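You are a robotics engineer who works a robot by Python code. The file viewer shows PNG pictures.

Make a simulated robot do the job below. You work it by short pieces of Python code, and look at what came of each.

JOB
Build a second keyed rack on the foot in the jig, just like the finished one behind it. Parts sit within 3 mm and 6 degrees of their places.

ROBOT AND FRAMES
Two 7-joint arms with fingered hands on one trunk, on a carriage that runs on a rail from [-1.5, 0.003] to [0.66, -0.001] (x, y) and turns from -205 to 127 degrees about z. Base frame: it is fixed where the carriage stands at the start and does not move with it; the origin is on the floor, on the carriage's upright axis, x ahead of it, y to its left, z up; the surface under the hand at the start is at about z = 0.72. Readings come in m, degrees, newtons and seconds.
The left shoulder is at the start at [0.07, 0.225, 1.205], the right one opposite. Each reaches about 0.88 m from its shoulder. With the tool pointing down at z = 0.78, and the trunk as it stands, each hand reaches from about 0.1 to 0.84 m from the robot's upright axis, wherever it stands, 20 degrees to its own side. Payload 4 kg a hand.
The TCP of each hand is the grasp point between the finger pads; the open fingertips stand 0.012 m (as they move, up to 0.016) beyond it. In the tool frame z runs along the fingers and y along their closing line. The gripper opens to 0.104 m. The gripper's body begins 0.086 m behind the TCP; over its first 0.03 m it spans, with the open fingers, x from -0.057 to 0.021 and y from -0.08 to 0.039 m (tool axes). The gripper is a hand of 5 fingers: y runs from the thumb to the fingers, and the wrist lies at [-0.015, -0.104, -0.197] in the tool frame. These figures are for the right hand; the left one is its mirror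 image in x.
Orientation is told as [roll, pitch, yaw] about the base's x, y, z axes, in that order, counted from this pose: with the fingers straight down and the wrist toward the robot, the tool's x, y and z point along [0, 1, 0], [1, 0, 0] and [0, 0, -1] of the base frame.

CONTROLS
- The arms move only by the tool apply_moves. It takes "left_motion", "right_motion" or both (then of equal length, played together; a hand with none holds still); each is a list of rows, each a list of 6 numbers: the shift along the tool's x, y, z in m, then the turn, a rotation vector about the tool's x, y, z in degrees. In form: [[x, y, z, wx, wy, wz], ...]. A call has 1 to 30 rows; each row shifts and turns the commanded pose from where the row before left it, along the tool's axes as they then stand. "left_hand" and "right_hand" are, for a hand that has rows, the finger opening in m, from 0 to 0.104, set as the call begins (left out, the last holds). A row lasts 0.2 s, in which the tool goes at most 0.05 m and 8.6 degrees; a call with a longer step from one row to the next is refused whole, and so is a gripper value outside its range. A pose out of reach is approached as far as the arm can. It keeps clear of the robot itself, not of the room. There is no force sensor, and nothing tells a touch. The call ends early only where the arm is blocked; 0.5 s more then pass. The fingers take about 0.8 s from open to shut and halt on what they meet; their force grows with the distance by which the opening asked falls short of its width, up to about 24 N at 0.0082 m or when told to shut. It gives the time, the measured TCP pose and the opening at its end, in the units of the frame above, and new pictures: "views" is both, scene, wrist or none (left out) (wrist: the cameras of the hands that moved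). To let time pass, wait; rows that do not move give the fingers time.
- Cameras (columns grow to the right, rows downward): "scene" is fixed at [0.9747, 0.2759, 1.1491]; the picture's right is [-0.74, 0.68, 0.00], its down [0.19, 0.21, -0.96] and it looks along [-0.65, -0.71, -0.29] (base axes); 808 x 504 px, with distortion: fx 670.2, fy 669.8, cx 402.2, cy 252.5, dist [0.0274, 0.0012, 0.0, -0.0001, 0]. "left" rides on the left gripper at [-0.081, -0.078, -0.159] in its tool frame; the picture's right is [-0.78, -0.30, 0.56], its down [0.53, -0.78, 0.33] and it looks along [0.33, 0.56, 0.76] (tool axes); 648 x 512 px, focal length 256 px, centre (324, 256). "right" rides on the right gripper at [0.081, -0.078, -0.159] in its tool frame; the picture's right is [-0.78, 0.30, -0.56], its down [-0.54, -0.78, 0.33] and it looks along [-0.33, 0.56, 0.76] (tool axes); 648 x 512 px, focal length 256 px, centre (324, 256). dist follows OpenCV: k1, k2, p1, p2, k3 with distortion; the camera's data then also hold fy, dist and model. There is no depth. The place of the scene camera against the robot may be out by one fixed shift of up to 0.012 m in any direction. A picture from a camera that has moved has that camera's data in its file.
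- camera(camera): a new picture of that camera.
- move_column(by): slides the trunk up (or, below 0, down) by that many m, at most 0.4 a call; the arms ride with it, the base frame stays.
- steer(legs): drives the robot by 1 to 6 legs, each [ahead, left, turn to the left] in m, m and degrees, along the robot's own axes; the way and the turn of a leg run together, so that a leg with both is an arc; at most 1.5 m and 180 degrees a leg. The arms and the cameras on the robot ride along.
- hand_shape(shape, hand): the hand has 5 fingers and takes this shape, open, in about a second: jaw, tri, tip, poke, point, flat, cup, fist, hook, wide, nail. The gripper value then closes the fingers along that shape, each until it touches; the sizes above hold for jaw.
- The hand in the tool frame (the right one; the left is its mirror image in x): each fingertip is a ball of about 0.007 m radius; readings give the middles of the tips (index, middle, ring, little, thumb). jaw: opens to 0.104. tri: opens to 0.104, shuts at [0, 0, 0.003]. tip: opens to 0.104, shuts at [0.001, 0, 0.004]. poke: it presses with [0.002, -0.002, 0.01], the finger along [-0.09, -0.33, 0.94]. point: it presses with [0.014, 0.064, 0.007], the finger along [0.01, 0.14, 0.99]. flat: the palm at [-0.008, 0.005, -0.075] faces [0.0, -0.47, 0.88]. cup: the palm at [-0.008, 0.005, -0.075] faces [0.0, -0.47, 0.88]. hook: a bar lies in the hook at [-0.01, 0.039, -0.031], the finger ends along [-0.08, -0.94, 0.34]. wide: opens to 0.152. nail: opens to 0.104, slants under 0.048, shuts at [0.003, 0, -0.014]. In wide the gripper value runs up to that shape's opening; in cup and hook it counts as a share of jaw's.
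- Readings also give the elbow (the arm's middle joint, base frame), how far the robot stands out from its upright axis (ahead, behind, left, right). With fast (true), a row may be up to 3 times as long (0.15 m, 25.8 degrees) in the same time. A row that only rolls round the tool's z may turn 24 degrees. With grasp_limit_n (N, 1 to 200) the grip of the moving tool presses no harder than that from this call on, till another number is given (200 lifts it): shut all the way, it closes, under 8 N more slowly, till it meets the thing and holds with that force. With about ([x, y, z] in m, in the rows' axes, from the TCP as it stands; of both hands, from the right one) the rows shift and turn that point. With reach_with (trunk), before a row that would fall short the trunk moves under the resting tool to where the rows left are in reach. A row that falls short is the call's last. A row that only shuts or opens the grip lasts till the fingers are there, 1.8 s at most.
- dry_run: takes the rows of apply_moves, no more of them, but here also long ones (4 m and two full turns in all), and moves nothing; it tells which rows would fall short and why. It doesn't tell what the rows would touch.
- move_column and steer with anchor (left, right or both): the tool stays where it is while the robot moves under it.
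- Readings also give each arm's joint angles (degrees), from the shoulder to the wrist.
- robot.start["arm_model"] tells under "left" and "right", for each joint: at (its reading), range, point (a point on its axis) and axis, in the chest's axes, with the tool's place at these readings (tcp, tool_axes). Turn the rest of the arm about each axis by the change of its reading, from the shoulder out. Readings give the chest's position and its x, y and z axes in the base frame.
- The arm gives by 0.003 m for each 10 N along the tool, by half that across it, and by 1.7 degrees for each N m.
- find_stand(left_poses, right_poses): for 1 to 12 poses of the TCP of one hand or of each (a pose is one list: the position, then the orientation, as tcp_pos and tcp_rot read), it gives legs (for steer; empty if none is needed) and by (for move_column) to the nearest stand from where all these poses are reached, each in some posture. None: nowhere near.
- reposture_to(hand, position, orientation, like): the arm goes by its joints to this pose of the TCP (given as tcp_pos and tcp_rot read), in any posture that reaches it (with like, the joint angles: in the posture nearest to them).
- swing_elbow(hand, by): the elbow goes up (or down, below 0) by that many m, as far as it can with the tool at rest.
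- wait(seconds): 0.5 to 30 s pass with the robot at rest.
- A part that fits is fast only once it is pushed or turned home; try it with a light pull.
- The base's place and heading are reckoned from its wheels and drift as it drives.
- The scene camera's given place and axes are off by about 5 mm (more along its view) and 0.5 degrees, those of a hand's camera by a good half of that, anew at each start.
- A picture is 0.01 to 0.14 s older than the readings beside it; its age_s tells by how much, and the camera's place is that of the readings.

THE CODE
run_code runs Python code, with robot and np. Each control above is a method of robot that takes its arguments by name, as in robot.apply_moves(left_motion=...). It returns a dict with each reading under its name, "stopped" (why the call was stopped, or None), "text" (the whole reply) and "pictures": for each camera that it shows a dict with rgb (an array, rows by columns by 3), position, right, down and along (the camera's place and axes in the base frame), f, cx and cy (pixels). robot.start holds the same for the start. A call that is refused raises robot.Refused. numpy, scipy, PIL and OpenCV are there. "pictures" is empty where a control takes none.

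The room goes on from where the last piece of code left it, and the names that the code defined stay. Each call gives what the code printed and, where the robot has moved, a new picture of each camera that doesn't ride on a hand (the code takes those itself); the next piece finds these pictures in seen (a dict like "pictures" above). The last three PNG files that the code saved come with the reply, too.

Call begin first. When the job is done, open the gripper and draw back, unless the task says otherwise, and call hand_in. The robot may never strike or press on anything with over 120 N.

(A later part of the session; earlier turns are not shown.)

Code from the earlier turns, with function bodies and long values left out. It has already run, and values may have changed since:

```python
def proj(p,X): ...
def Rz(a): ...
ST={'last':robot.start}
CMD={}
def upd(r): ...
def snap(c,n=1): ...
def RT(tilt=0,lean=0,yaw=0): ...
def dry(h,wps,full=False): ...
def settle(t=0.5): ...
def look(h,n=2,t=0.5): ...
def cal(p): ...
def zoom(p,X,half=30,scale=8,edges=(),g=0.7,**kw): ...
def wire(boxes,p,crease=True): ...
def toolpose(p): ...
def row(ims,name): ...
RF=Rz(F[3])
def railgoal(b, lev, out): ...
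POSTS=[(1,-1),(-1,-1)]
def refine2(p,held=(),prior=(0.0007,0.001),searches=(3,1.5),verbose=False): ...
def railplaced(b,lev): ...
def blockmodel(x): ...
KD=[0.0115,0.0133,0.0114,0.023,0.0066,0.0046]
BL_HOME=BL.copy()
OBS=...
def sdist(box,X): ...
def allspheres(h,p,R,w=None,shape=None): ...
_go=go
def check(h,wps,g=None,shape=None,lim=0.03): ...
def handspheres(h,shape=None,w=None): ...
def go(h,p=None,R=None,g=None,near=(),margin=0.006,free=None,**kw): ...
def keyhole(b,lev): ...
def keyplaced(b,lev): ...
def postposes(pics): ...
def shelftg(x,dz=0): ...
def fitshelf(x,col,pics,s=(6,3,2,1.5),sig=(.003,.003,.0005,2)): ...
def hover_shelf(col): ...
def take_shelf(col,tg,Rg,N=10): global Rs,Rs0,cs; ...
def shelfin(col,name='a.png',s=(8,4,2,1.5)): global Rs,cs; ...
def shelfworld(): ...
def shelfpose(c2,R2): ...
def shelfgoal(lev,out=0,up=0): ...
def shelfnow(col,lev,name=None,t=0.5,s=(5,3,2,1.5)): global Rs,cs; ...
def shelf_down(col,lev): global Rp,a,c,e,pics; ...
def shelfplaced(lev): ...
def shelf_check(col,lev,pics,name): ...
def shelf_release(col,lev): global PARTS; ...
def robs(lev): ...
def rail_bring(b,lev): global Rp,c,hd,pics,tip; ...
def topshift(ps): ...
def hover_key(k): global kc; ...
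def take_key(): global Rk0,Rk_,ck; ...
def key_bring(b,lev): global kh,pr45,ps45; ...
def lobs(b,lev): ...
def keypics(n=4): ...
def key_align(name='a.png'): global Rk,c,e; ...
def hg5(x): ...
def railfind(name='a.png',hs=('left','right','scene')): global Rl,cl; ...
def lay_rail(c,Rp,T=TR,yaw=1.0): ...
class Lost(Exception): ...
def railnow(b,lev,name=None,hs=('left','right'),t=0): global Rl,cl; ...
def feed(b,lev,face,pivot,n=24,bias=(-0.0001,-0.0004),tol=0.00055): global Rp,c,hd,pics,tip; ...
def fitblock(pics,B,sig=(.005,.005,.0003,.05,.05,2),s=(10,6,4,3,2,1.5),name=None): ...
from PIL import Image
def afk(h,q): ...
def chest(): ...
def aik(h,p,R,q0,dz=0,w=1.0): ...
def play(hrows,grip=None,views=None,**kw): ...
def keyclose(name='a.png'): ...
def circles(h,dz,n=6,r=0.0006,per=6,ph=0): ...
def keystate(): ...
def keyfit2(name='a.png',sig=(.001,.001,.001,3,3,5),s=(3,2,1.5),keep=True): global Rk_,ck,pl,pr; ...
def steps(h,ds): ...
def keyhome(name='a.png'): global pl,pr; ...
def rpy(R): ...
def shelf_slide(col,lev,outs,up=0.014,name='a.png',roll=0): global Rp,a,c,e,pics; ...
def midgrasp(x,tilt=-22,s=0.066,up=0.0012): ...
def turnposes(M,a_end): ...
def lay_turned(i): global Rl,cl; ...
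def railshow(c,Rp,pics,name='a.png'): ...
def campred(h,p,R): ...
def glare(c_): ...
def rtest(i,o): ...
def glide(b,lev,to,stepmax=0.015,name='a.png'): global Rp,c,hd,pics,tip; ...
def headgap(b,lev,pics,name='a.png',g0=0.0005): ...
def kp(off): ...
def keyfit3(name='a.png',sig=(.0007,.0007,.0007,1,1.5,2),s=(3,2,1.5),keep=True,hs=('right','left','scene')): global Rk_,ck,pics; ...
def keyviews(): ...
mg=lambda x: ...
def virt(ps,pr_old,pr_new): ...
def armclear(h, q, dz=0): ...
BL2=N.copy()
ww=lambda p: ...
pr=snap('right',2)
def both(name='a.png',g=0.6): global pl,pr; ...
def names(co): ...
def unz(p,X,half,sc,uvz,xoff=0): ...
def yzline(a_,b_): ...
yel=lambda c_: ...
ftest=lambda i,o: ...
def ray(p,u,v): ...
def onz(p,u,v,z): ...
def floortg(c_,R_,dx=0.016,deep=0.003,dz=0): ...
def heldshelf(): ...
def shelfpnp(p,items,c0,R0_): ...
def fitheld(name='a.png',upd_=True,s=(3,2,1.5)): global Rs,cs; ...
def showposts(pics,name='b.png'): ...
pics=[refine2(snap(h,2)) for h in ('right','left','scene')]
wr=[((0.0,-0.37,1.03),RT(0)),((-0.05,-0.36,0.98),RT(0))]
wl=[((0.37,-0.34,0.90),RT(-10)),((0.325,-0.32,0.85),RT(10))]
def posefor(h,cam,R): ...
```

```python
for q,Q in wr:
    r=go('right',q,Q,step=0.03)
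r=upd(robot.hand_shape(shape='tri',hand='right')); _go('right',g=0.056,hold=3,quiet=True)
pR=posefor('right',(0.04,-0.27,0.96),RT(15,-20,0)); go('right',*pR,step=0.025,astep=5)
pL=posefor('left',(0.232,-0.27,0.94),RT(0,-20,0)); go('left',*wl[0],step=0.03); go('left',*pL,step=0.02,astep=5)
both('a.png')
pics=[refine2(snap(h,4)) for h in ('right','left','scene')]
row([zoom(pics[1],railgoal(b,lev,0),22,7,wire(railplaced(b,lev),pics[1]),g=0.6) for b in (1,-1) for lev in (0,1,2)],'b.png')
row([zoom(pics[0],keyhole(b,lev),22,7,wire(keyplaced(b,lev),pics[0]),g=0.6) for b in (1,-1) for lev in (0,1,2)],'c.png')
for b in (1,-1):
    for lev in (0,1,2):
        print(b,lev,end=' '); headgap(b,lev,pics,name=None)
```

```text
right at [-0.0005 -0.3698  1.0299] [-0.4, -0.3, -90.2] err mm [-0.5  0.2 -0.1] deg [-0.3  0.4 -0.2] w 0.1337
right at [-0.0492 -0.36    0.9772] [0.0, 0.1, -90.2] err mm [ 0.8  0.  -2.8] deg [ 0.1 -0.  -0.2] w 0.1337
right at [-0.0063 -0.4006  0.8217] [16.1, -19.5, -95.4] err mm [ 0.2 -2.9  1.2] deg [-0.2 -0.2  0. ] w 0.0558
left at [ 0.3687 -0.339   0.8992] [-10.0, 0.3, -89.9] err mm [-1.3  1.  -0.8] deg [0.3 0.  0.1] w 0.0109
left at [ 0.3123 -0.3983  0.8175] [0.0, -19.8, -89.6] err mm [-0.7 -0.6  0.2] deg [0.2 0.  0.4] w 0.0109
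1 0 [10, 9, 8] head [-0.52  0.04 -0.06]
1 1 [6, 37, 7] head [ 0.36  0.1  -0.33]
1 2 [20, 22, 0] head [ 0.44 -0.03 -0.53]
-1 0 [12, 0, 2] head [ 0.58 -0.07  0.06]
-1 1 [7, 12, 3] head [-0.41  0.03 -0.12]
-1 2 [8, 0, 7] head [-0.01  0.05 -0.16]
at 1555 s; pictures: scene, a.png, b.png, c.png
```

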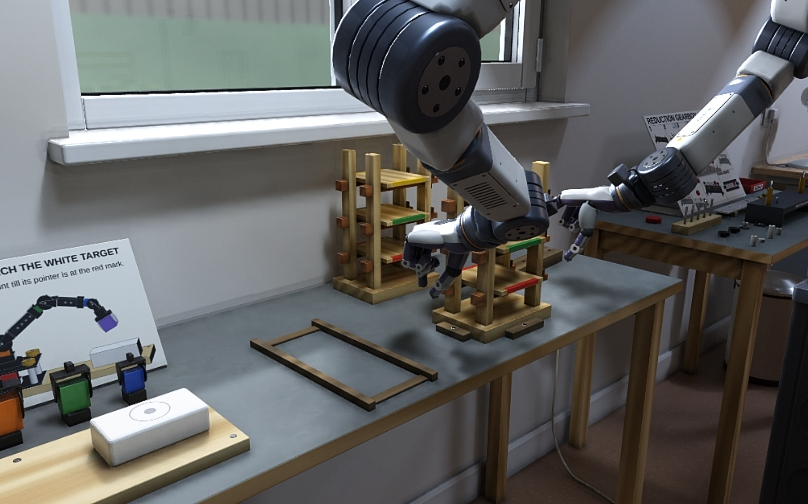

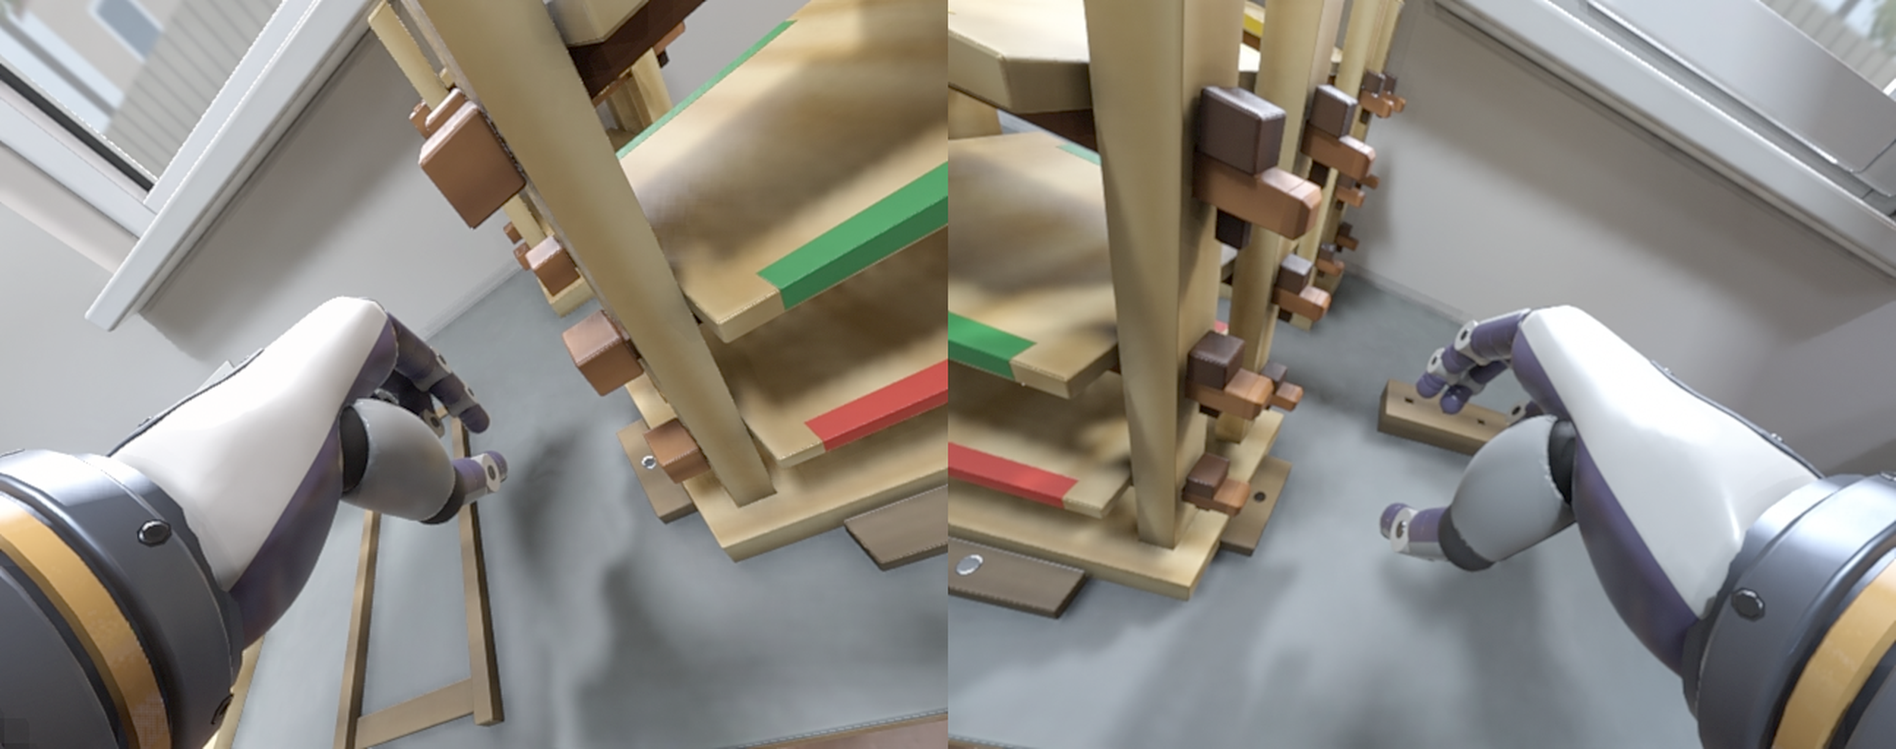

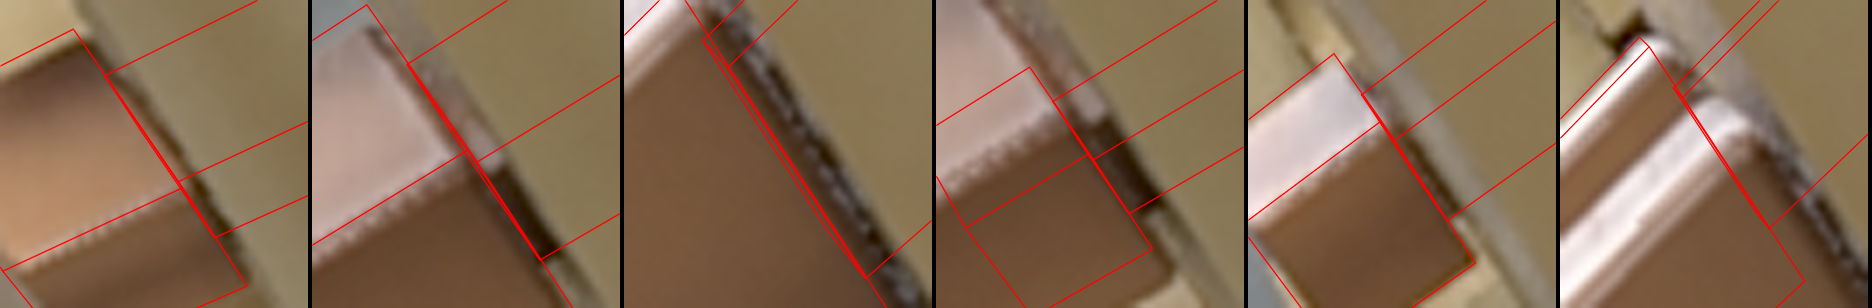

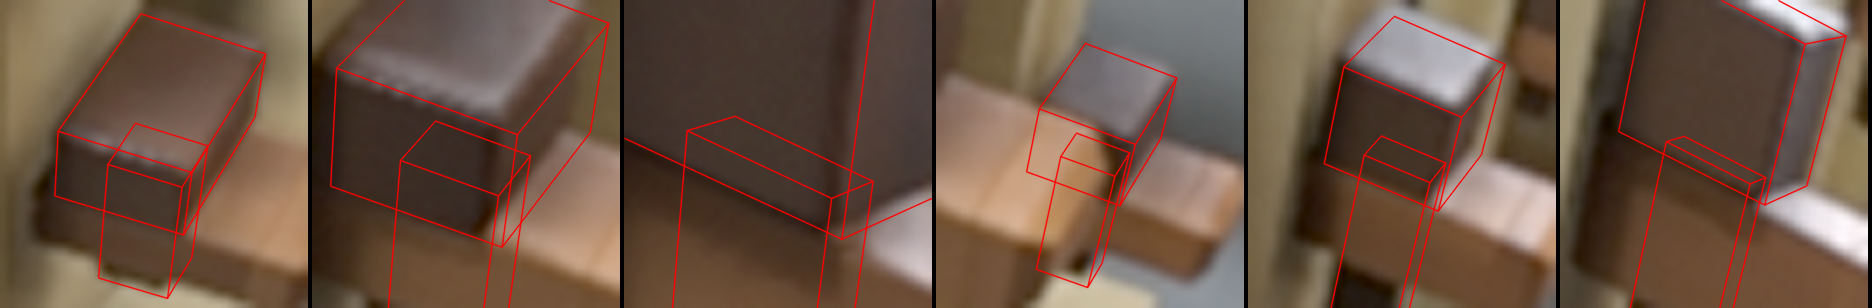

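```python
hb_=railplaced(1,1)[1]; print(hb_)
hout=hb_[0]+RF[:,0]*hb_[2][0]   # outer face of the head when home
ft=np.array(ST['last']['left_fingertips']); Rn=RT(-30)
def nudgepose(out): return hout+RF[:,0]*(0.007+out)-Rn@ft[0],Rn
wl=[(CMD['left'][0]+[0.02,0.02,0.03],RT(-10,-10,0)),nudgepose(0.04),nudgepose(0.009),nudgepose(0.0)]
check('left',wl); dry('left',wl)
```

```text
(array([ 0.237 , -0.3658,  0.8545]), array([[ 1.    ,  0.0033,  0.    ],
       [-0.0033,  1.    , -0.    ],
       [-0.    ,  0.    ,  1.    ]]), array([0.0075, 0.0088, 0.0088]))
[ 0.333 -0.378  0.847] {}
[ 0.294 -0.354  0.858] {}
[ 0.263 -0.354  0.858] {'rack': (np.float64(23.6), 1.0, 0), 'rail': (np.float64(8.5), 1.0, 0)}
[ 0.254 -0.354  0.858] {'rack': (np.float64(14.6), 1.0, 0), 'rail': (np.float64(-0.5), 1.0, 0)}
every row is in reach
at 1555 s; pictures: scene
```

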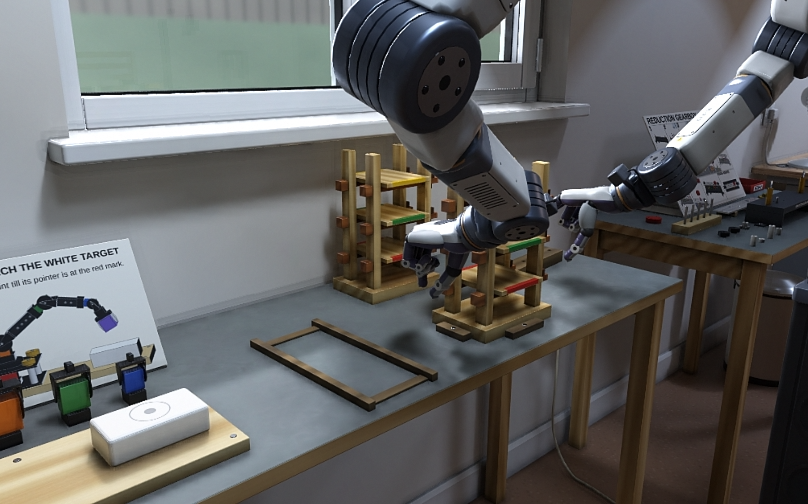

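```python
X=allspheres('left',*nudgepose(0.0)); d=np.min([sdist(b,X[:,:3])-X[:,3] for b in OBS['rail']+OBS['rack']],0); i=np.argsort(d)[:8]; print(i,np.round(d[i]*1000,1))
go('left',*wl[0],step=0.02,astep=5); go('left',*wl[1],step=0.02,astep=5); go('left',*wl[2],step=0.008)
settle(); pr0=snap('right',4); pl=refine2(snap('left',4)); prc=refine2(pr0)
t_,R_=toolpose(pl); print('index tip - head face',np.round((t_+R_@np.array(ST['last']['left_fingertips'][0])-hout)*1000,1))
row([zoom(pl,hout,40,8,wire(railplaced(1,1),pl),g=0.6),zoom(prc,keyhole(1,1),40,8,wire(keyplaced(1,1),prc),g=0.6)],'a.png')
```

```text
[ 0  1 20  2 21  3  4  6] [-0.5  1.7 10.3 17.2 19.9 23.4 23.6 29.1]
left at [ 0.3331 -0.3779  0.8479] [-10.4, -9.9, -87.9] err mm [0.4 0.  0.5] deg [-0.1  0.2  0.3] w 0.0109
left at [ 0.2937 -0.3556  0.8583] [-29.9, 0.1, -89.8] err mm [-0.7 -1.8  0.4] deg [ 0.1 -0.1  0.2] w 0.0109
left at [ 0.2647 -0.3531  0.8562] [-29.8, 0.0, -89.8] err mm [ 1.3  0.6 -1.7] deg [ 0.  -0.2  0.2] w 0.0109
index tip - head face [17.7  0.8 -1.4]
at 1560 s; pictures: scene, a.png
```

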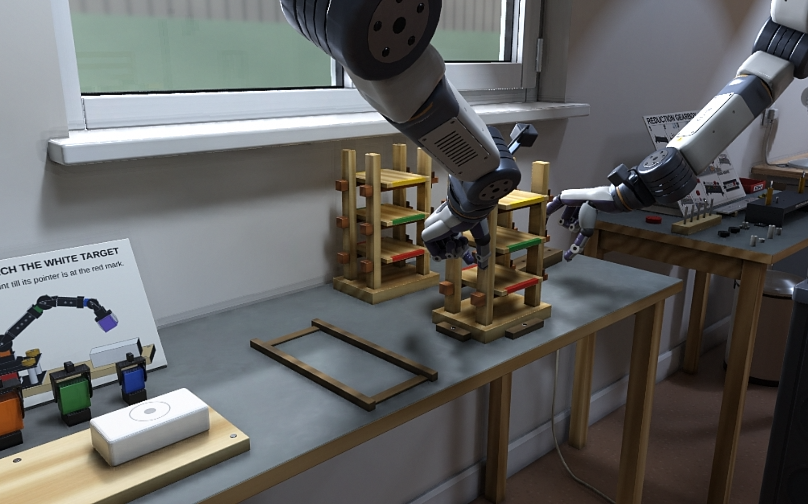

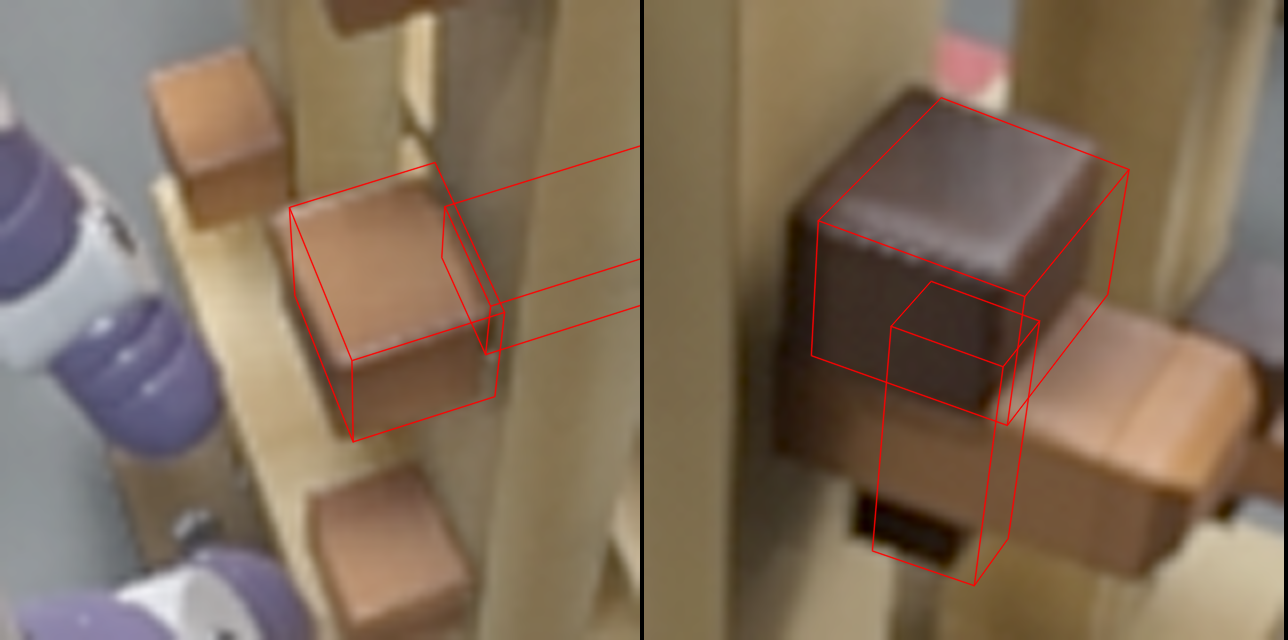

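```python
import cv2
def track(pa,pb,X,half=12):
    u,v=np.round(proj(prc,X)[0]).astype(int); k=8
    A_=cv2.resize(pa['rgb'][v-half:v+half,u-half:u+half].astype(np.float32),None,fx=k,fy=k,interpolation=cv2.INTER_CUBIC)
    B_=cv2.resize(pb['rgb'][v-half-7:v+half+7,u-half-7:u+half+7].astype(np.float32),None,fx=k,fy=k,interpolation=cv2.INTER_CUBIC)
    m=cv2.matchTemplate(B_,A_,cv2.TM_CCOEFF_NORMED); j,i=np.unravel_index(m.argmax(),m.shape); d=np.array([i,j])/k-7
    ex=(proj(prc,X-RF[:,0]*0.001)-proj(prc,X))[0]
    return round(float(d@ex/(ex@ex)),2)
tipX=keyhole(1,1)+RF@np.array([-0.012,0,-0.004]); refX=keyhole(1,2)+RF@np.array([-0.012,0,-0.004])
for st in (0.005,0.002,0.001,0.001,0.001,0.001,0.001,0.001):
    _go('left',CMD['left'][0]-RF[:,0]*st+[0,0,0.0002],n=2,quiet=True)
    pb=snap('right',2); pl=refine2(snap('left',2)); t_,R_=toolpose(pl)
    d1,d2=track(pr0,pb,tipX),track(pr0,pb,refX)
    print(np.round((t_+R_@np.array(ST['last']['left_fingertips'][0])-hout)*1000,1),'rail moved',d1,'rack top',d2)
    if d1-d2>1.3 or d2>0.35: break
row([zoom(pl,hout,40,8,wire(railplaced(1,1),pl),g=0.6),zoom(refine2(pb),keyhole(1,1),40,8,wire(keyplaced(1,1),prc),g=0.6)],'a.png')
```

```text
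[12.8  0.6 -1.2] rail moved -0.11 rack top -0.11
[10.9  0.6 -0.3] rail moved -0.06 rack top -0.11
[10.6  0.1 -1.2] rail moved -0.06 rack top -0.04
[ 9.2  0.2 -1.2] rail moved 0.0 rack top 0.0
[ 7.4 -0.5 -0.2] rail moved 1.03 rack top 0.04
[ 7.3 -1.2 -1.3] rail moved 1.63 rack top 0.65
at 1564 s; pictures: scene, a.png
```

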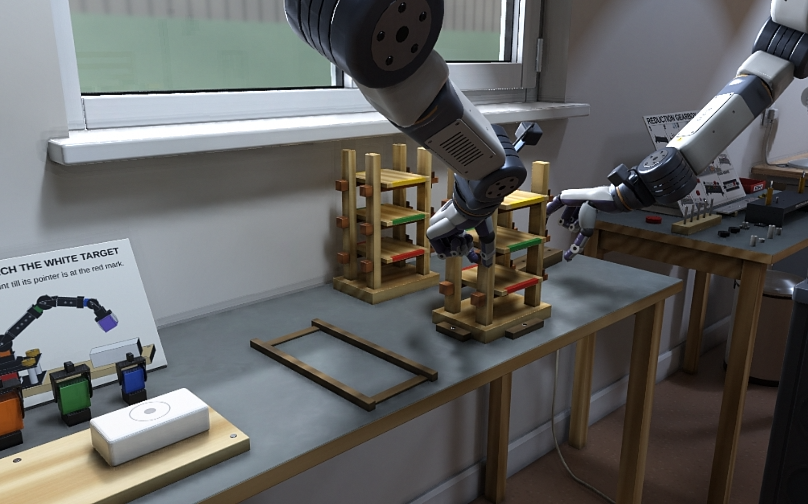

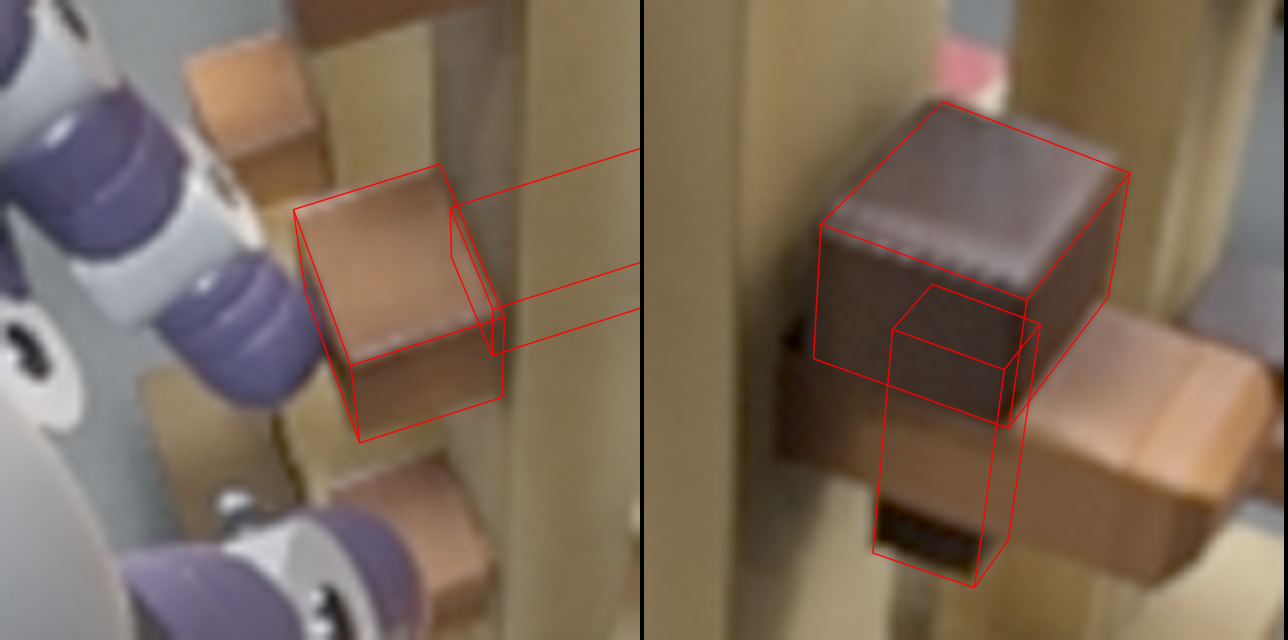

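```python
_go('left',CMD['left'][0]+RF[:,0]*0.004,n=3,quiet=True)
go('left',CMD['left'][0]+RF[:,0]*0.04,step=0.01,near=('rail',))
settle(); pb=snap('right',4); print('rail moved',track(pr0,pb,tipX),'rack top',track(pr0,pb,refX))
pl=refine2(snap('left',4)); prc2=refine2(pb)
row([zoom(pl,hout,40,8,wire(railplaced(1,1),pl),g=0.6),zoom(prc2,keyhole(1,1),40,8,wire(keyplaced(1,1),prc2),g=0.6)],'a.png')
pics=[prc2,pl,refine2(snap('scene',3))]
for col,lev in (('r',0),('g',1),('y',2)): shelf_check(col,lev,pics,None)
print(topshift(pics[2]))
```

```text
left at [ 0.299  -0.3544  0.8583] [-29.9, 0.0, -89.8] err mm [ 2.1 -0.8 -0.1] deg [-0.  -0.   0.1] w 0.0105
rail moved 1.09 rack top 0.07
r [74, 70, 35] off mm [-0.1 -0.4 -0.5] deg [ 0.04  0.17 -0.02]
g [72, 115, 20] off mm [-0.2  0.1 -0.7] deg [-0.03  0.12 -0.09]
y [4, 178, 15] off mm [-0.1 -0.4 -0.9] deg [ 0.03  0.29 -0.07]
(-0.31, 52)
at 1567 s; pictures: scene, a.png
```

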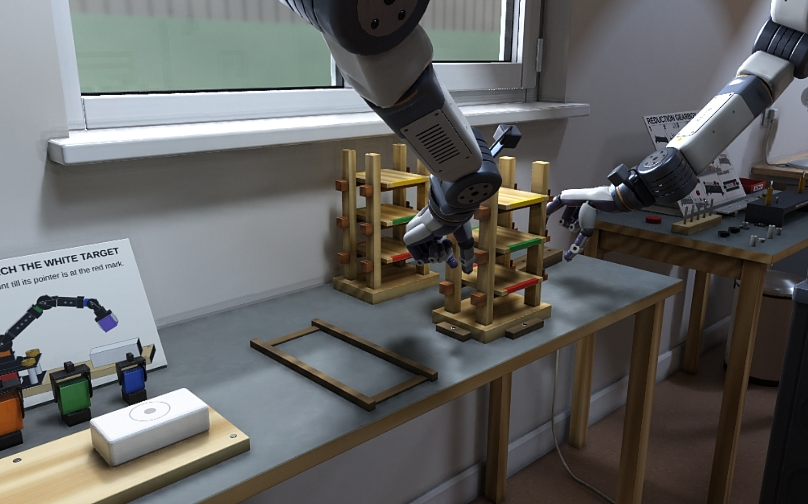

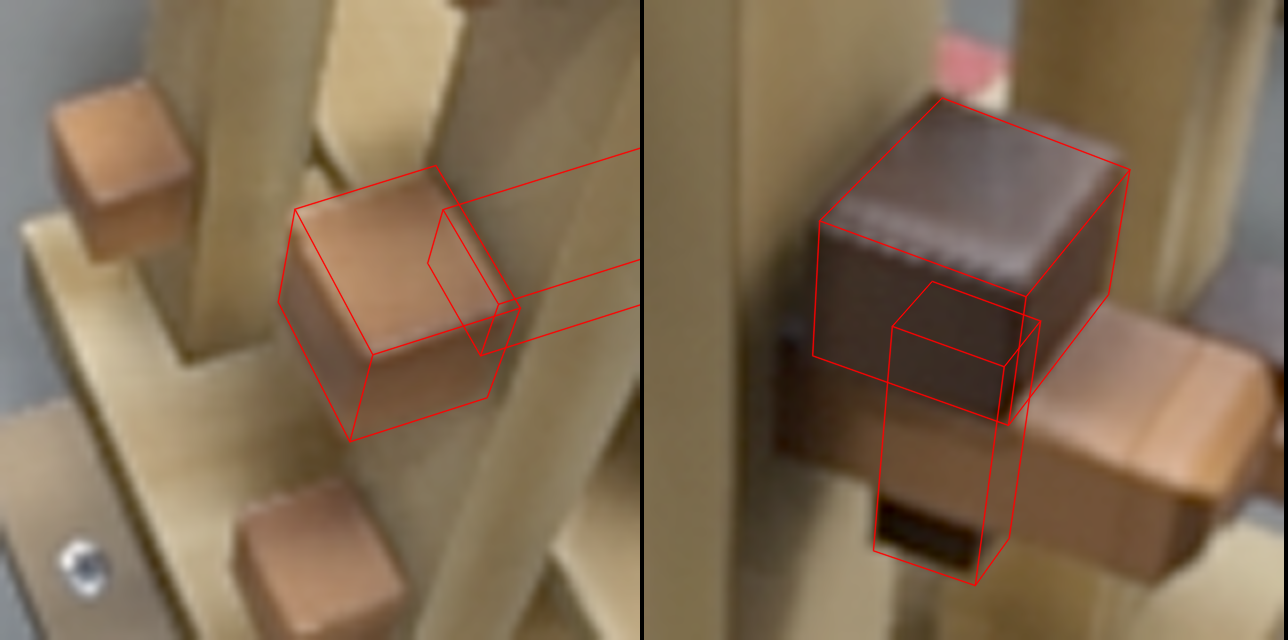

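```python
print(BL2,BL_HOME)
for k in ('wall','sill','poster','board','tray','model','table','block'):
    print(k,[(np.round(b[0],3).tolist(),np.round(b[2],3).tolist()) for b in OBS[k]])
print(ST['last']['text'])
q0=np.array(ST['last']['right_joint angles'])
tg=np.array([0.4877,-0.674,0.7365]); Rt=RT(0,0,-1.5)
X=allspheres('right',tg,Rt,0.056); n=len(handspheres('right',None,0.056))
print({k:round(float(min((sdist(b,X[:n,:3])-X[:n,3]).min() for b in OBS[k]))*1000,1) for k in ('wall','sill','poster','model','rack','table','tray')})
for dx in (0.3,0.38,0.45):
    for dz in (0,-0.08,-0.16):
        q,m,er,el=aik('right',tg-[dx,0,0],Rt,q0,dz); print(dx,dz,np.round(q),round(m,1),round(er,2),np.round(el+[dx,0,0],3))
```

```text
[-0.104  -0.5254  0.7464  6.3935  0.2189  0.0429  0.025  -0.0896  0.0084  0.0061] [ 0.4877 -0.6813  0.7457 -1.5436  0.2189  0.0429  0.025  -0.0896  0.0084  0.0061]
wall [([0.0, -0.822, 1.0], [2.0, 0.078, 1.0])]
sill [([0.105, -0.721, 1.018], [0.605, 0.029, 0.017])]
poster [([0.766, -0.66, 0.75], [0.134, 0.07, 0.03]), ([0.766, -0.675, 0.808], [0.134, 0.055, 0.027]), ([0.766, -0.69, 0.863], [0.134, 0.04, 0.029])]
board [([0.875, -0.42, 0.748], [0.225, 0.1, 0.028])]
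tray [([0.45, -0.438, 0.726], [0.066, 0.133, 0.006])]
model [([0.179, -0.643, 0.732], [0.086, 0.06, 0.012]), ([0.174, -0.642, 0.844], [0.092, 0.058, 0.1]), ([0.179, -0.643, 0.864], [0.071, 0.046, 0.12])]
table [([0.66, -0.506, 0.705], [0.94, 0.226, 0.015])]
block [([-0.104, -0.525, 0.734], [0.109, 0.021, 0.013]), ([-0.104, -0.525, 0.752], [0.097, 0.007, 0.006])]
time_s: 1566.6
left_tcp_pos: [0.2988, -0.3545, 0.8584]
left_tcp_rot: [-29.9, 0.0, -89.8]
left_grip_width: 0.0105
left_shape: tip
left_fingertips: [[-0.0013, 0.0123, 0.0042], [0.0079, -0.0042, -0.0474], [0.0249, -0.007, -0.0552], [0.0361, -0.0088, -0.0613], [0.0009, -0.0134, 0.0026]]
left_joint angles: [19.8, 55.3, -83.5, 108.3, -26.5, -31.1, 123.0]
left_elbow: [0.6523, -0.1467, 1.2051]
right_tcp_pos: [-0.0065, -0.4002, 0.822]
right_tcp_rot: [16.0, -19.6, -95.5]
right_grip_width: 0.0558
right_shape: tri
right_fingertips: [[0.0089, 0.0348, 0.0042], [-0.0085, 0.0344, 0.0043], [-0.0251, -0.0067, -0.0557], [-0.0375, -0.0077, -0.0614], [-0.0007, -0.0356, 0.0027]]
right_joint angles: [22.1, 45.6, -92.0, 96.4, -49.3, -52.9, 132.4]
right_elbow: [-0.2934, -0.1584, 1.1685]
trunk travel left (down, up): [-0.897, 0.043]
robot x, y, heading: [0.166, -0.0007, -90.4]
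stands out: [0.455, 0.228, 0.72, 1.882]
chest position: [0.1624, 0.0011, 1.4027]
chest axes: [[-0.0113, -0.9999, 0.0001], [0.9999, -0.0113, -0.0001], [0.0001, 0.0001, 1.0]]
{'wall': 16.5, 'sill': 90.3, 'poster': 64.7, 'model': 161.9, 'rack': 227.3, 'table': 5.5, 'tray': 51.9}
0.3 0 [  46.  -15. -101.    7.   19.  -18.   84.] 4.9 38.79 [ 0.341 -0.297  1.175]
0.3 -0.08 [ 51. -17. -86.   7.  25. -26.  64.] 5.0 9.74 [ 0.354 -0.317  1.124]
0.3 -0.16 [ 58.  -4. -90.  38.  30. -47.  69.] 18.9 0.0 [ 0.277 -0.354  1.065]
0.38 0 [ 45. -10. -87.   7.  15. -16.  73.] 4.9 27.2 [ 0.39  -0.305  1.171]
0.38 -0.08 [ 52.  -4. -89.  22.  31. -30.  63.] 19.2 0.0 [ 0.356 -0.333  1.115]
0.38 -0.16 [ 58.   9. -88.  52.  29. -47.  68.] 32.4 0.0 [ 0.277 -0.352  1.062]
0.45 0 [ 46.  -4. -92.   7.  30. -12.  64.] 4.9 20.23 [ 0.429 -0.309  1.168]
0.45 -0.08 [ 52.   8. -88.  35.  30. -31.  62.] 31.3 0.0 [ 0.354 -0.332  1.113]
0.45 -0.16 [ 56.  19. -85.  58.  30. -45.  64.] 41.8 0.0 [ 0.293 -0.339  1.062]
at 1567 s; pictures: none, as the robot has not moved
```

```python
wl=[((0.37,-0.33,0.89),RT(-15)),((0.40,-0.30,1.10),RT(0)),((0.42,-0.30,1.12),RT(25,-25,0))]
check('left',wl); dry('left',wl)
Rb=RT(0,0,BL2[3]); bc=np.array([BL2[0],BL2[1],0.7365])
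wr=[((-0.05,-0.40,0.85),RT(5,-10,0)),(bc+[0,0,0.06],Rb),(bc+[0,0,0.035],Rb)]
check('right',wr); dry('right',wr)
for q,Q in wl: go('left',q,Q,step=0.03,astep=6)
for q,Q in wr[:2]: go('right',q,Q,step=0.03,astep=6)
both('a.png')
BL2=fitblock([pr],BL2,name='b.png'); print(BL2)
```

```text
[ 0.37 -0.33  0.89] {}
[ 0.4 -0.3  1.1] {}
[ 0.42 -0.3   1.12] {}
left hand would fall short: row 2, 3 (row 2: joint 4 at its end (1 is at the shoulder); short by 0.093 m and 6.0 degrees; the last pose is in reach with the trunk moved by -0.4 m; with reach_with the robot looks for a place from which the rows are in reach)
[-0.05 -0.4   0.85] {}
[-0.104 -0.525  0.796] {}
[-0.104 -0.525  0.772] {'block': (np.float64(17.6), 1.0, 5)}
every row is in reach
left at [ 0.3706 -0.3291  0.8928] [-15.0, 0.0, -90.1] err mm [0.6 0.9 2.8] deg [-0.  -0.  -0.1] w 0.0105
STOPPED out of reach
time_s: 1569.2
left_tcp_pos: [0.389, -0.3143, 1.0106]
left_tcp_rot: [-6.4, -0.2, -90.0]
left_grip_width: 0.0105
left_shape: tip
left_fingertips: [[-0.0013, 0.0123, 0.0042], [0.0079, -0.0042, -0.0474], [0.0249, -0.007, -0.0552], [0.0361, -0.0088, -0.0613], [0.0009, -0.0134, 0.0026]]
left_joint angles: [31.0, 77.4, -85.7, 143.9, -2.4, -61.7, 94.5]
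left_elbow: [0.714, -0.1262, 1.3215]
left hand out of reach, approached as far as the arm can: row 5 (row 5: joint 4 at its end (1 is at the shoulder); short by 0.011 m and 1.0 degrees)
right_tcp_pos: [-0.0066, -0.4001, 0.822]
right_tcp_rot: [16.1, -19.6, -95.4]
right_grip_width: 0.0558
right_shape: tri
right_fingertips: [[0.0089, 0.0348, 0.0042], [-0.0085, 0.0344, 0.0043], [-0.0251, -0.0067, -0.0557], [-0.0375, -0.0077, -0.0614], [-0.0007, -0.0356, 0.0027]]
right_joint angles: [22.1, 45.6, -92.0, 96.3, -49.3, -52.9, 132.5]
right_elbow: [-0.2935, -0.1603, 1.1684]
left joints allow a turn about the tool's z of: [40.0, 0.0]
trunk travel left (down, up): [-0.897, 0.043]
robot x, y, heading: [0.166, -0.0007, -90.4]
stands out: [0.455, 0.228, 0.72, 1.882]
chest position: [0.1622, 0.0013, 1.4028]
chest axes: [[-0.0113, -0.9999, 0.0002], [0.9999, -0.0113, 0.0], [0.0, 0.0002, 1.0]]
left at [ 0.389  -0.3143  1.0106] [-6.4, -0.2, -90.0] err mm [-11.  -14.3 -89.4] deg [-0.2  6.4 -0. ] w 0.0105
STOPPED out of reach
time_s: 1569.7
left_tcp_pos: [0.389, -0.3144, 1.0105]
left_tcp_rot: [-6.2, -0.4, -90.1]
left_grip_width: 0.0105
left_shape: tip
left_fingertips: [[-0.0013, 0.0123, 0.0042], [0.0079, -0.0042, -0.0474], [0.0249, -0.007, -0.0552], [0.0361, -0.0088, -0.0613], [0.0009, -0.0134, 0.0026]]
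left_joint angles: [30.8, 77.2, -85.8, 143.9, -3.0, -62.2, 94.5]
left_elbow: [0.7126, -0.1271, 1.3201]
left hand out of reach, approached as far as the arm can: row 1 (row 1: joint 4 at its end (1 is at the shoulder); short by 0.016 m and 5.0 degrees)
right_tcp_pos: [-0.0066, -0.4001, 0.822]
right_tcp_rot: [16.1, -19.6, -95.4]
right_grip_width: 0.0558
right_shape: tri
right_fingertips: [[0.0089, 0.0348, 0.0042], [-0.0085, 0.0344, 0.0043], [-0.0251, -0.0067, -0.0557], [-0.0375, -0.0077, -0.0614], [-0.0007, -0.0356, 0.0027]]
right_joint angles: [22.1, 45.6, -92.0, 96.3, -49.3, -52.9, 132.5]
right_elbow: [-0.2935, -0.1603, 1.1684]
left joints allow a turn about the tool's z of: [40.0, 0.0]
trunk travel left (down, up): [-0.897, 0.043]
robot x, y, heading: [0.166, -0.0007, -90.4]
stands out: [0.455, 0.228, 0.72, 1.882]
chest position: [0.1622, 0.0012, 1.4029]
chest axes: [[-0.0113, -0.9999, 0.0002], [0.9999, -0.0113, 0.0], [0.0, 0.0002, 1.0]]
left at [ 0.389  -0.3144  1.0105] [-6.2, -0.4, -90.1] err mm [ -31.   -14.4 -109.5] deg [24.6 30.7  3.9] w 0.0105
right at [-0.0484 -0.3987  0.8507] [4.9, -10.0, -90.9] err mm [1.6 1.3 0.7] deg [-0.   0.2 -0.1] w 0.0558
right at [-0.1027 -0.5252  0.7984] [0.4, -0.2, -83.7] err mm [1.3 0.2 1.9] deg [-0.2 -0.4 -0.1] w 0.0558
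block [ 0.5 -0.4 -0. ] [ 0.   -0.   -0.18] [93]
[-0.1035 -0.5258  0.7464  6.2098  0.2189  0.0429  0.025  -0.0896  0.0084  0.0061]
at 1573 s; pictures: scene, a.png, b.png
```

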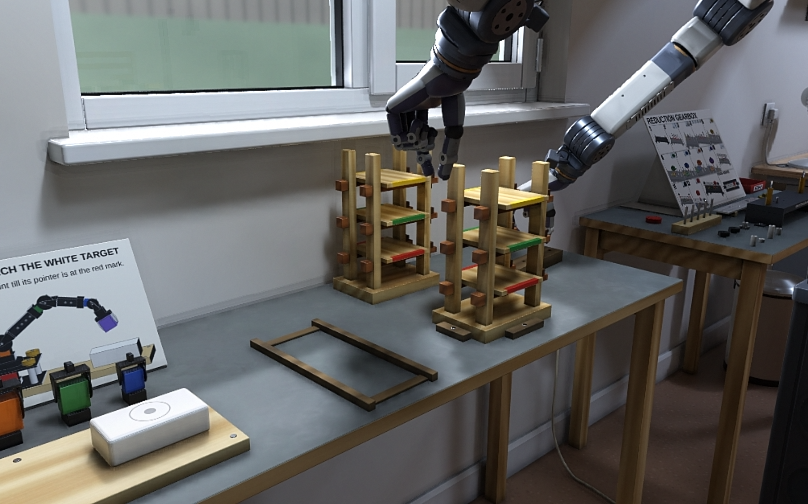

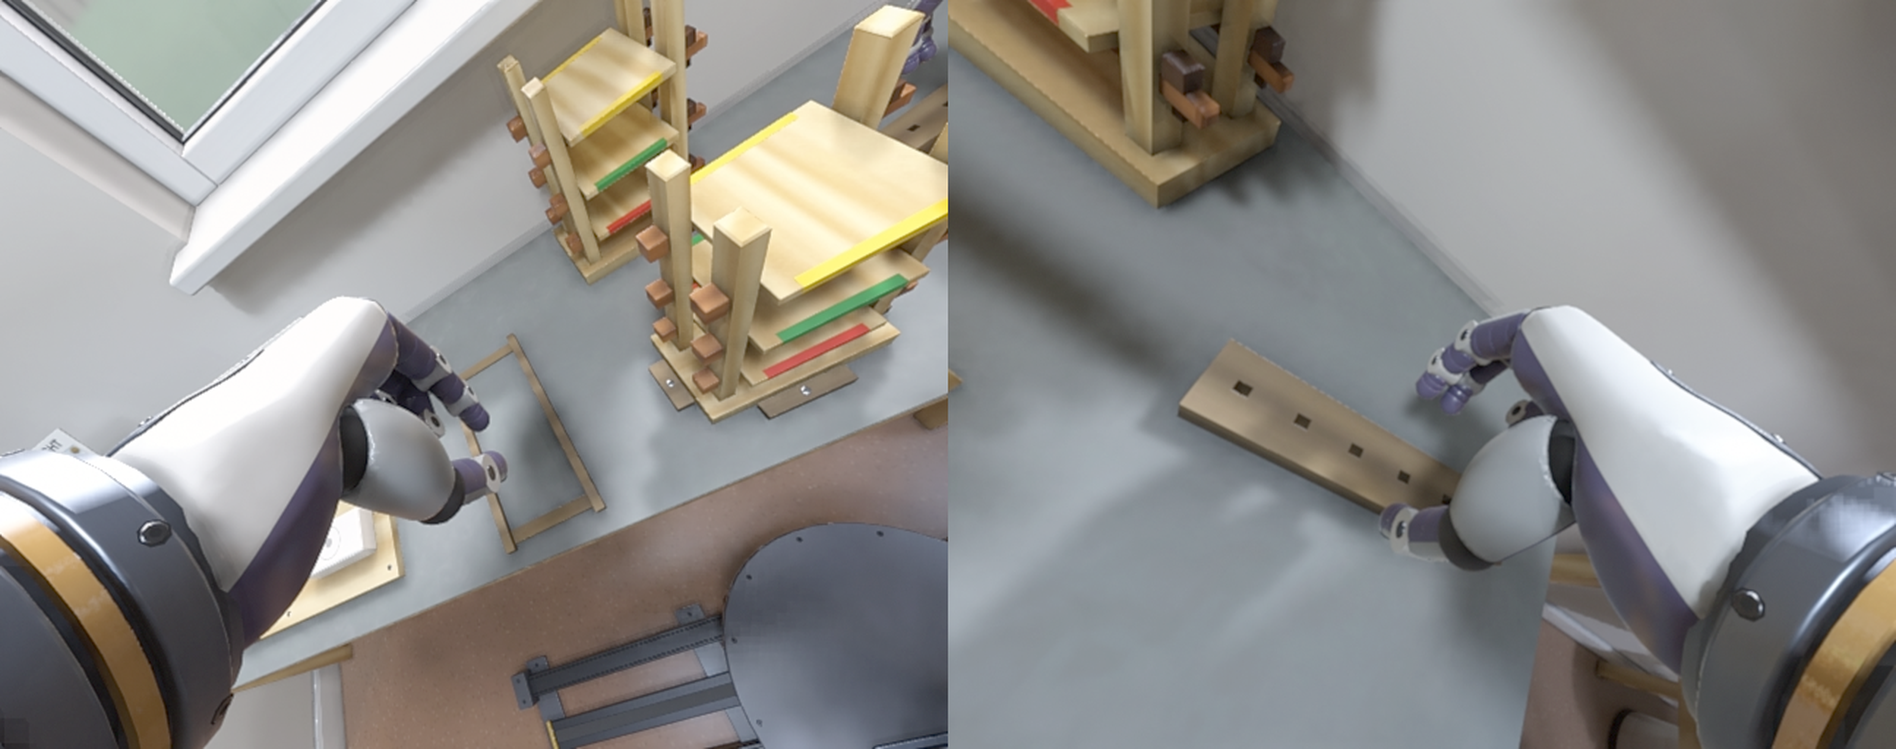

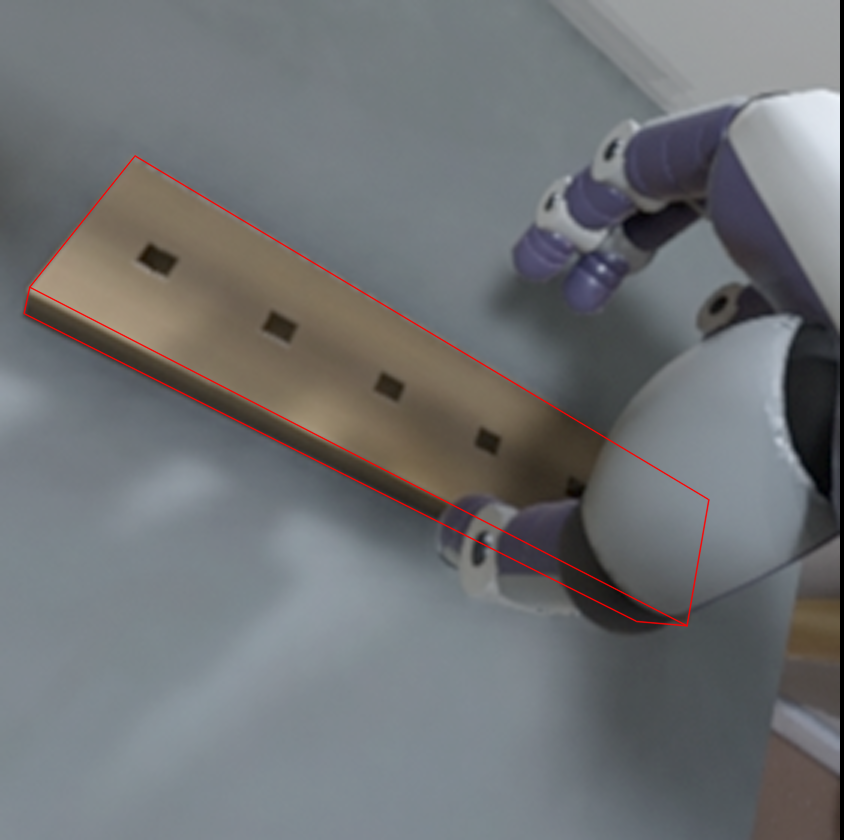

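```python
def route(h,wps,**kw):
    r=dry(h,wps)
    if 'every row is in reach' not in r['text']: raise RuntimeError('dry run says no')
    for q,Q in wps:
        r=go(h,q,Q,**kw)
        if r['stopped']: raise RuntimeError('stopped')
    return r
wl=[((0.45,-0.36,0.97),RT(15,-5,0)),((0.56,-0.36,1.0),RT(50,-15,15))]
check('left',wl); route('left',wl,step=0.03,astep=6)
pl=cal(look('left')); Image.fromarray((255*(pl['rgb']/255.)**0.7).astype(np.uint8)).resize((1296,1024),Image.LANCZOS).save('a.png'); print(pl['position'],pl['along'],ST['last']['left_elbow'])
```

```text
[ 0.45 -0.36  0.97] {}
[ 0.56 -0.36  1.  ] {}
every row is in reach
left at [ 0.4521 -0.3609  0.9697] [15.1, -4.7, -91.2] err mm [ 2.1 -0.9 -0.3] deg [ 0.1 -0.   0.1] w 0.0105
left at [ 0.5598 -0.3602  1.0004] [51.1, -9.6, -86.9] err mm [-0.2 -0.2  0.4] deg [-0.  -0.1 -0.3] w 0.0105
[ 0.3814 -0.2864  1.0227] [ 0.8372 -0.5331 -0.1219] [0.681, -0.1642, 1.2631]
at 1576 s; pictures: scene, a.png
```

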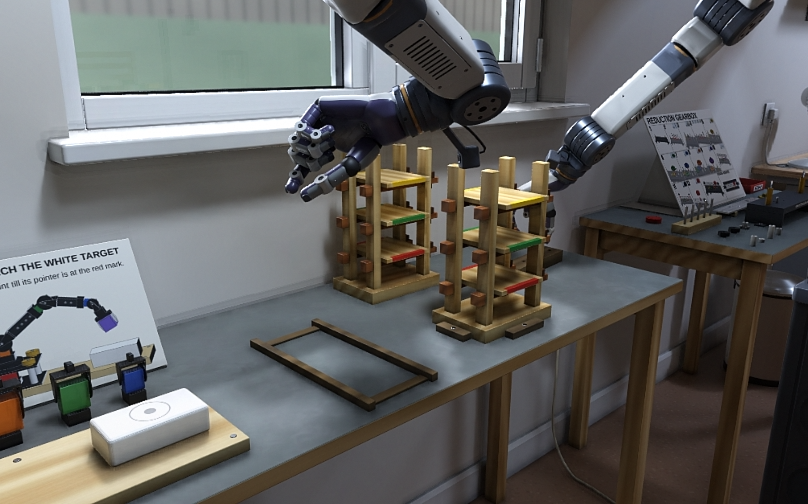

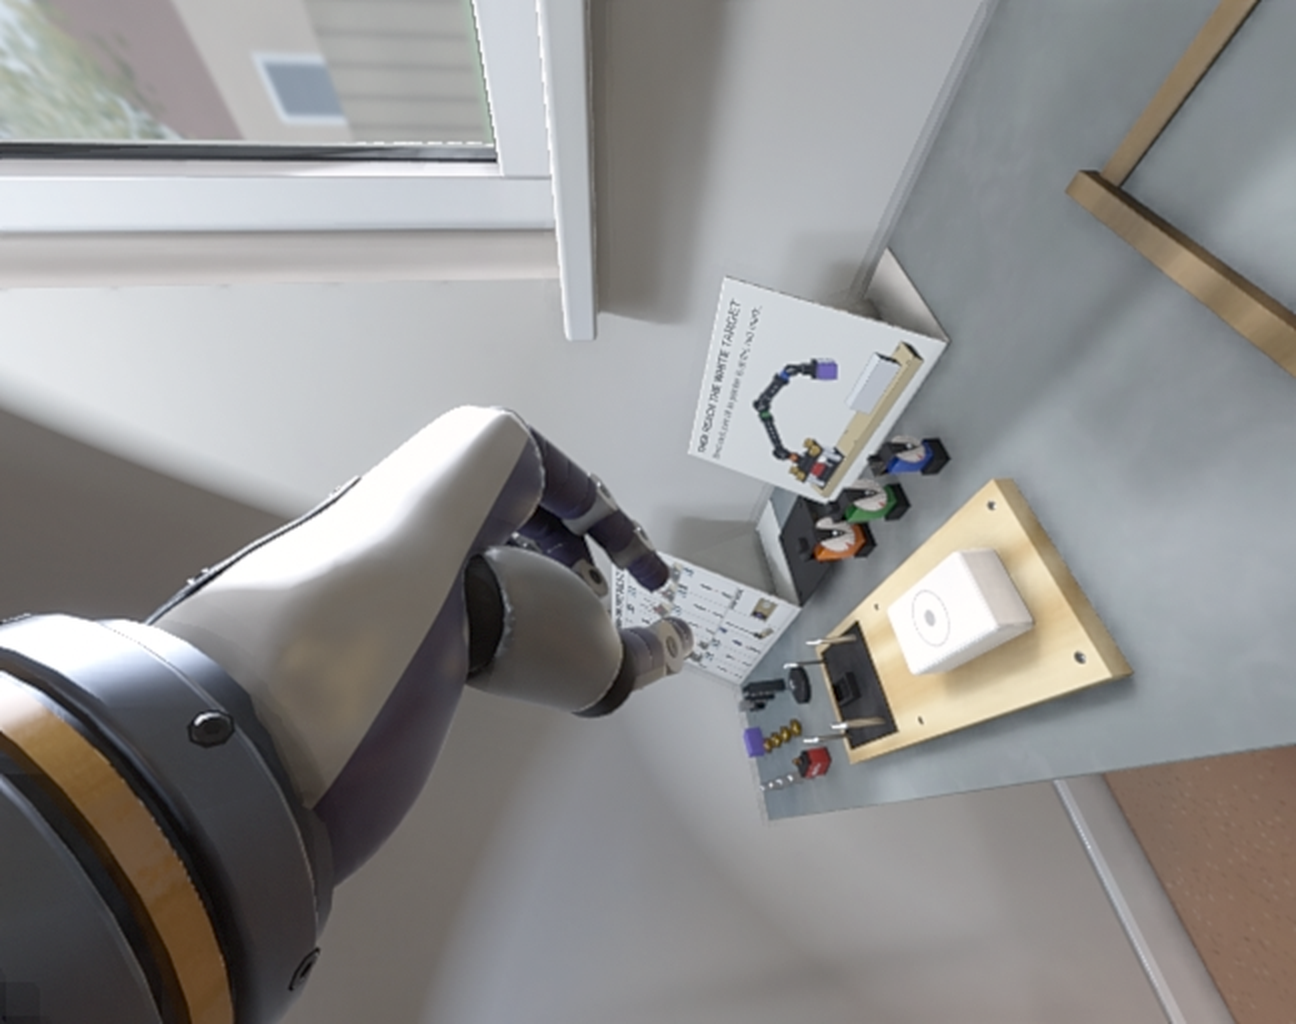

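```python
for uv,z in (((767,822),0.72),((1214,1022),0.0),((1105,775),0.0),((740,690),0.72),((845,540),0.76),((1131,674),0.72)):
    try: print(uv,np.round(onz(pl,np.array(uv)/2.,z),3))
    except Exception as e: print(uv,np.round(onz(pl,uv[0]/2.,uv[1]/2.,z),3))
```

```text
(767, 822) [ 1.517 -0.284  0.72 ]
(1214, 1022) [1.554 0.108 0.   ]
(1105, 775) [ 1.504 -0.276  0.   ]
(740, 690) [ 1.503 -0.529  0.72 ]
(845, 540) [ 0.826 -0.517  0.76 ]
(1131, 674) [ 0.66 -0.33  0.72]
at 1576 s; pictures: none, as the robot has not moved
```

```python
wl=[((0.46,-0.37,0.975),RT(10,-5,0)),((0.42,-0.385,0.975),RT(-25))]
check('left',wl); route('left',wl,step=0.03,astep=6)
OBS['block']=[blockmodel(BL2)[0][0]]
Rb=RT(0,0,BL2[3]); bc=np.array([BL2[0],BL2[1],0.7365])
wr=[(bc+[0,0,0.025],Rb),(bc,Rb)]
check('right',wr,g=0.06); dry('right',wr)
go('right',*wr[0],g=0.06,step=0.012)
pr=cal(look('right')); BL2=fitblock([pr],BL2,name='b.png',s=(4,3,2,1.5)); t_,R_=toolpose(pr)
print(np.round(((t_+np.array(ST['last']['right_fingertips'])@R_.T)-BL2[:3])@Rz(BL2[3])*1000,1))
```

```text
[ 0.46  -0.37   0.975] {}
[ 0.42  -0.385  0.975] {}
every row is in reach
left at [ 0.4596 -0.371   0.9771] [10.0, -5.1, -90.8] err mm [-0.4 -1.   2.1] deg [-0.2  0.   0.1] w 0.0105
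left at [ 0.4192 -0.3858  0.9736] [-24.9, 0.3, -90.3] err mm [-0.8 -0.8 -1.4] deg [ 0.3 -0.1 -0.3] w 0.0105
[-0.103 -0.526  0.762] {'block': (np.float64(11.6), 1.0, 5)}
[-0.103 -0.526  0.736] {'table': (np.float64(5.5), 1.0, 0), 'block': (np.float64(8.1), 0.5, 5)}
every row is in reach
right at [-0.1029 -0.5261  0.7615] [0.1, 0.2, -83.7] err mm [ 0.6 -0.3 -0. ] deg [ 0.2 -0.1  0.1] w 0.0584
block [-0.3 -1.  -0.2] [-0.   -0.    0.51] [109]
[[  9.7 -37.1  11.2]
 [ -8.6 -36.6  12.4]
 [-24.    7.3  71.4]
 [-36.4   8.3  77.1]
 [  0.4  38.8  12.1]]
at 1581 s; pictures: scene, b.png
```

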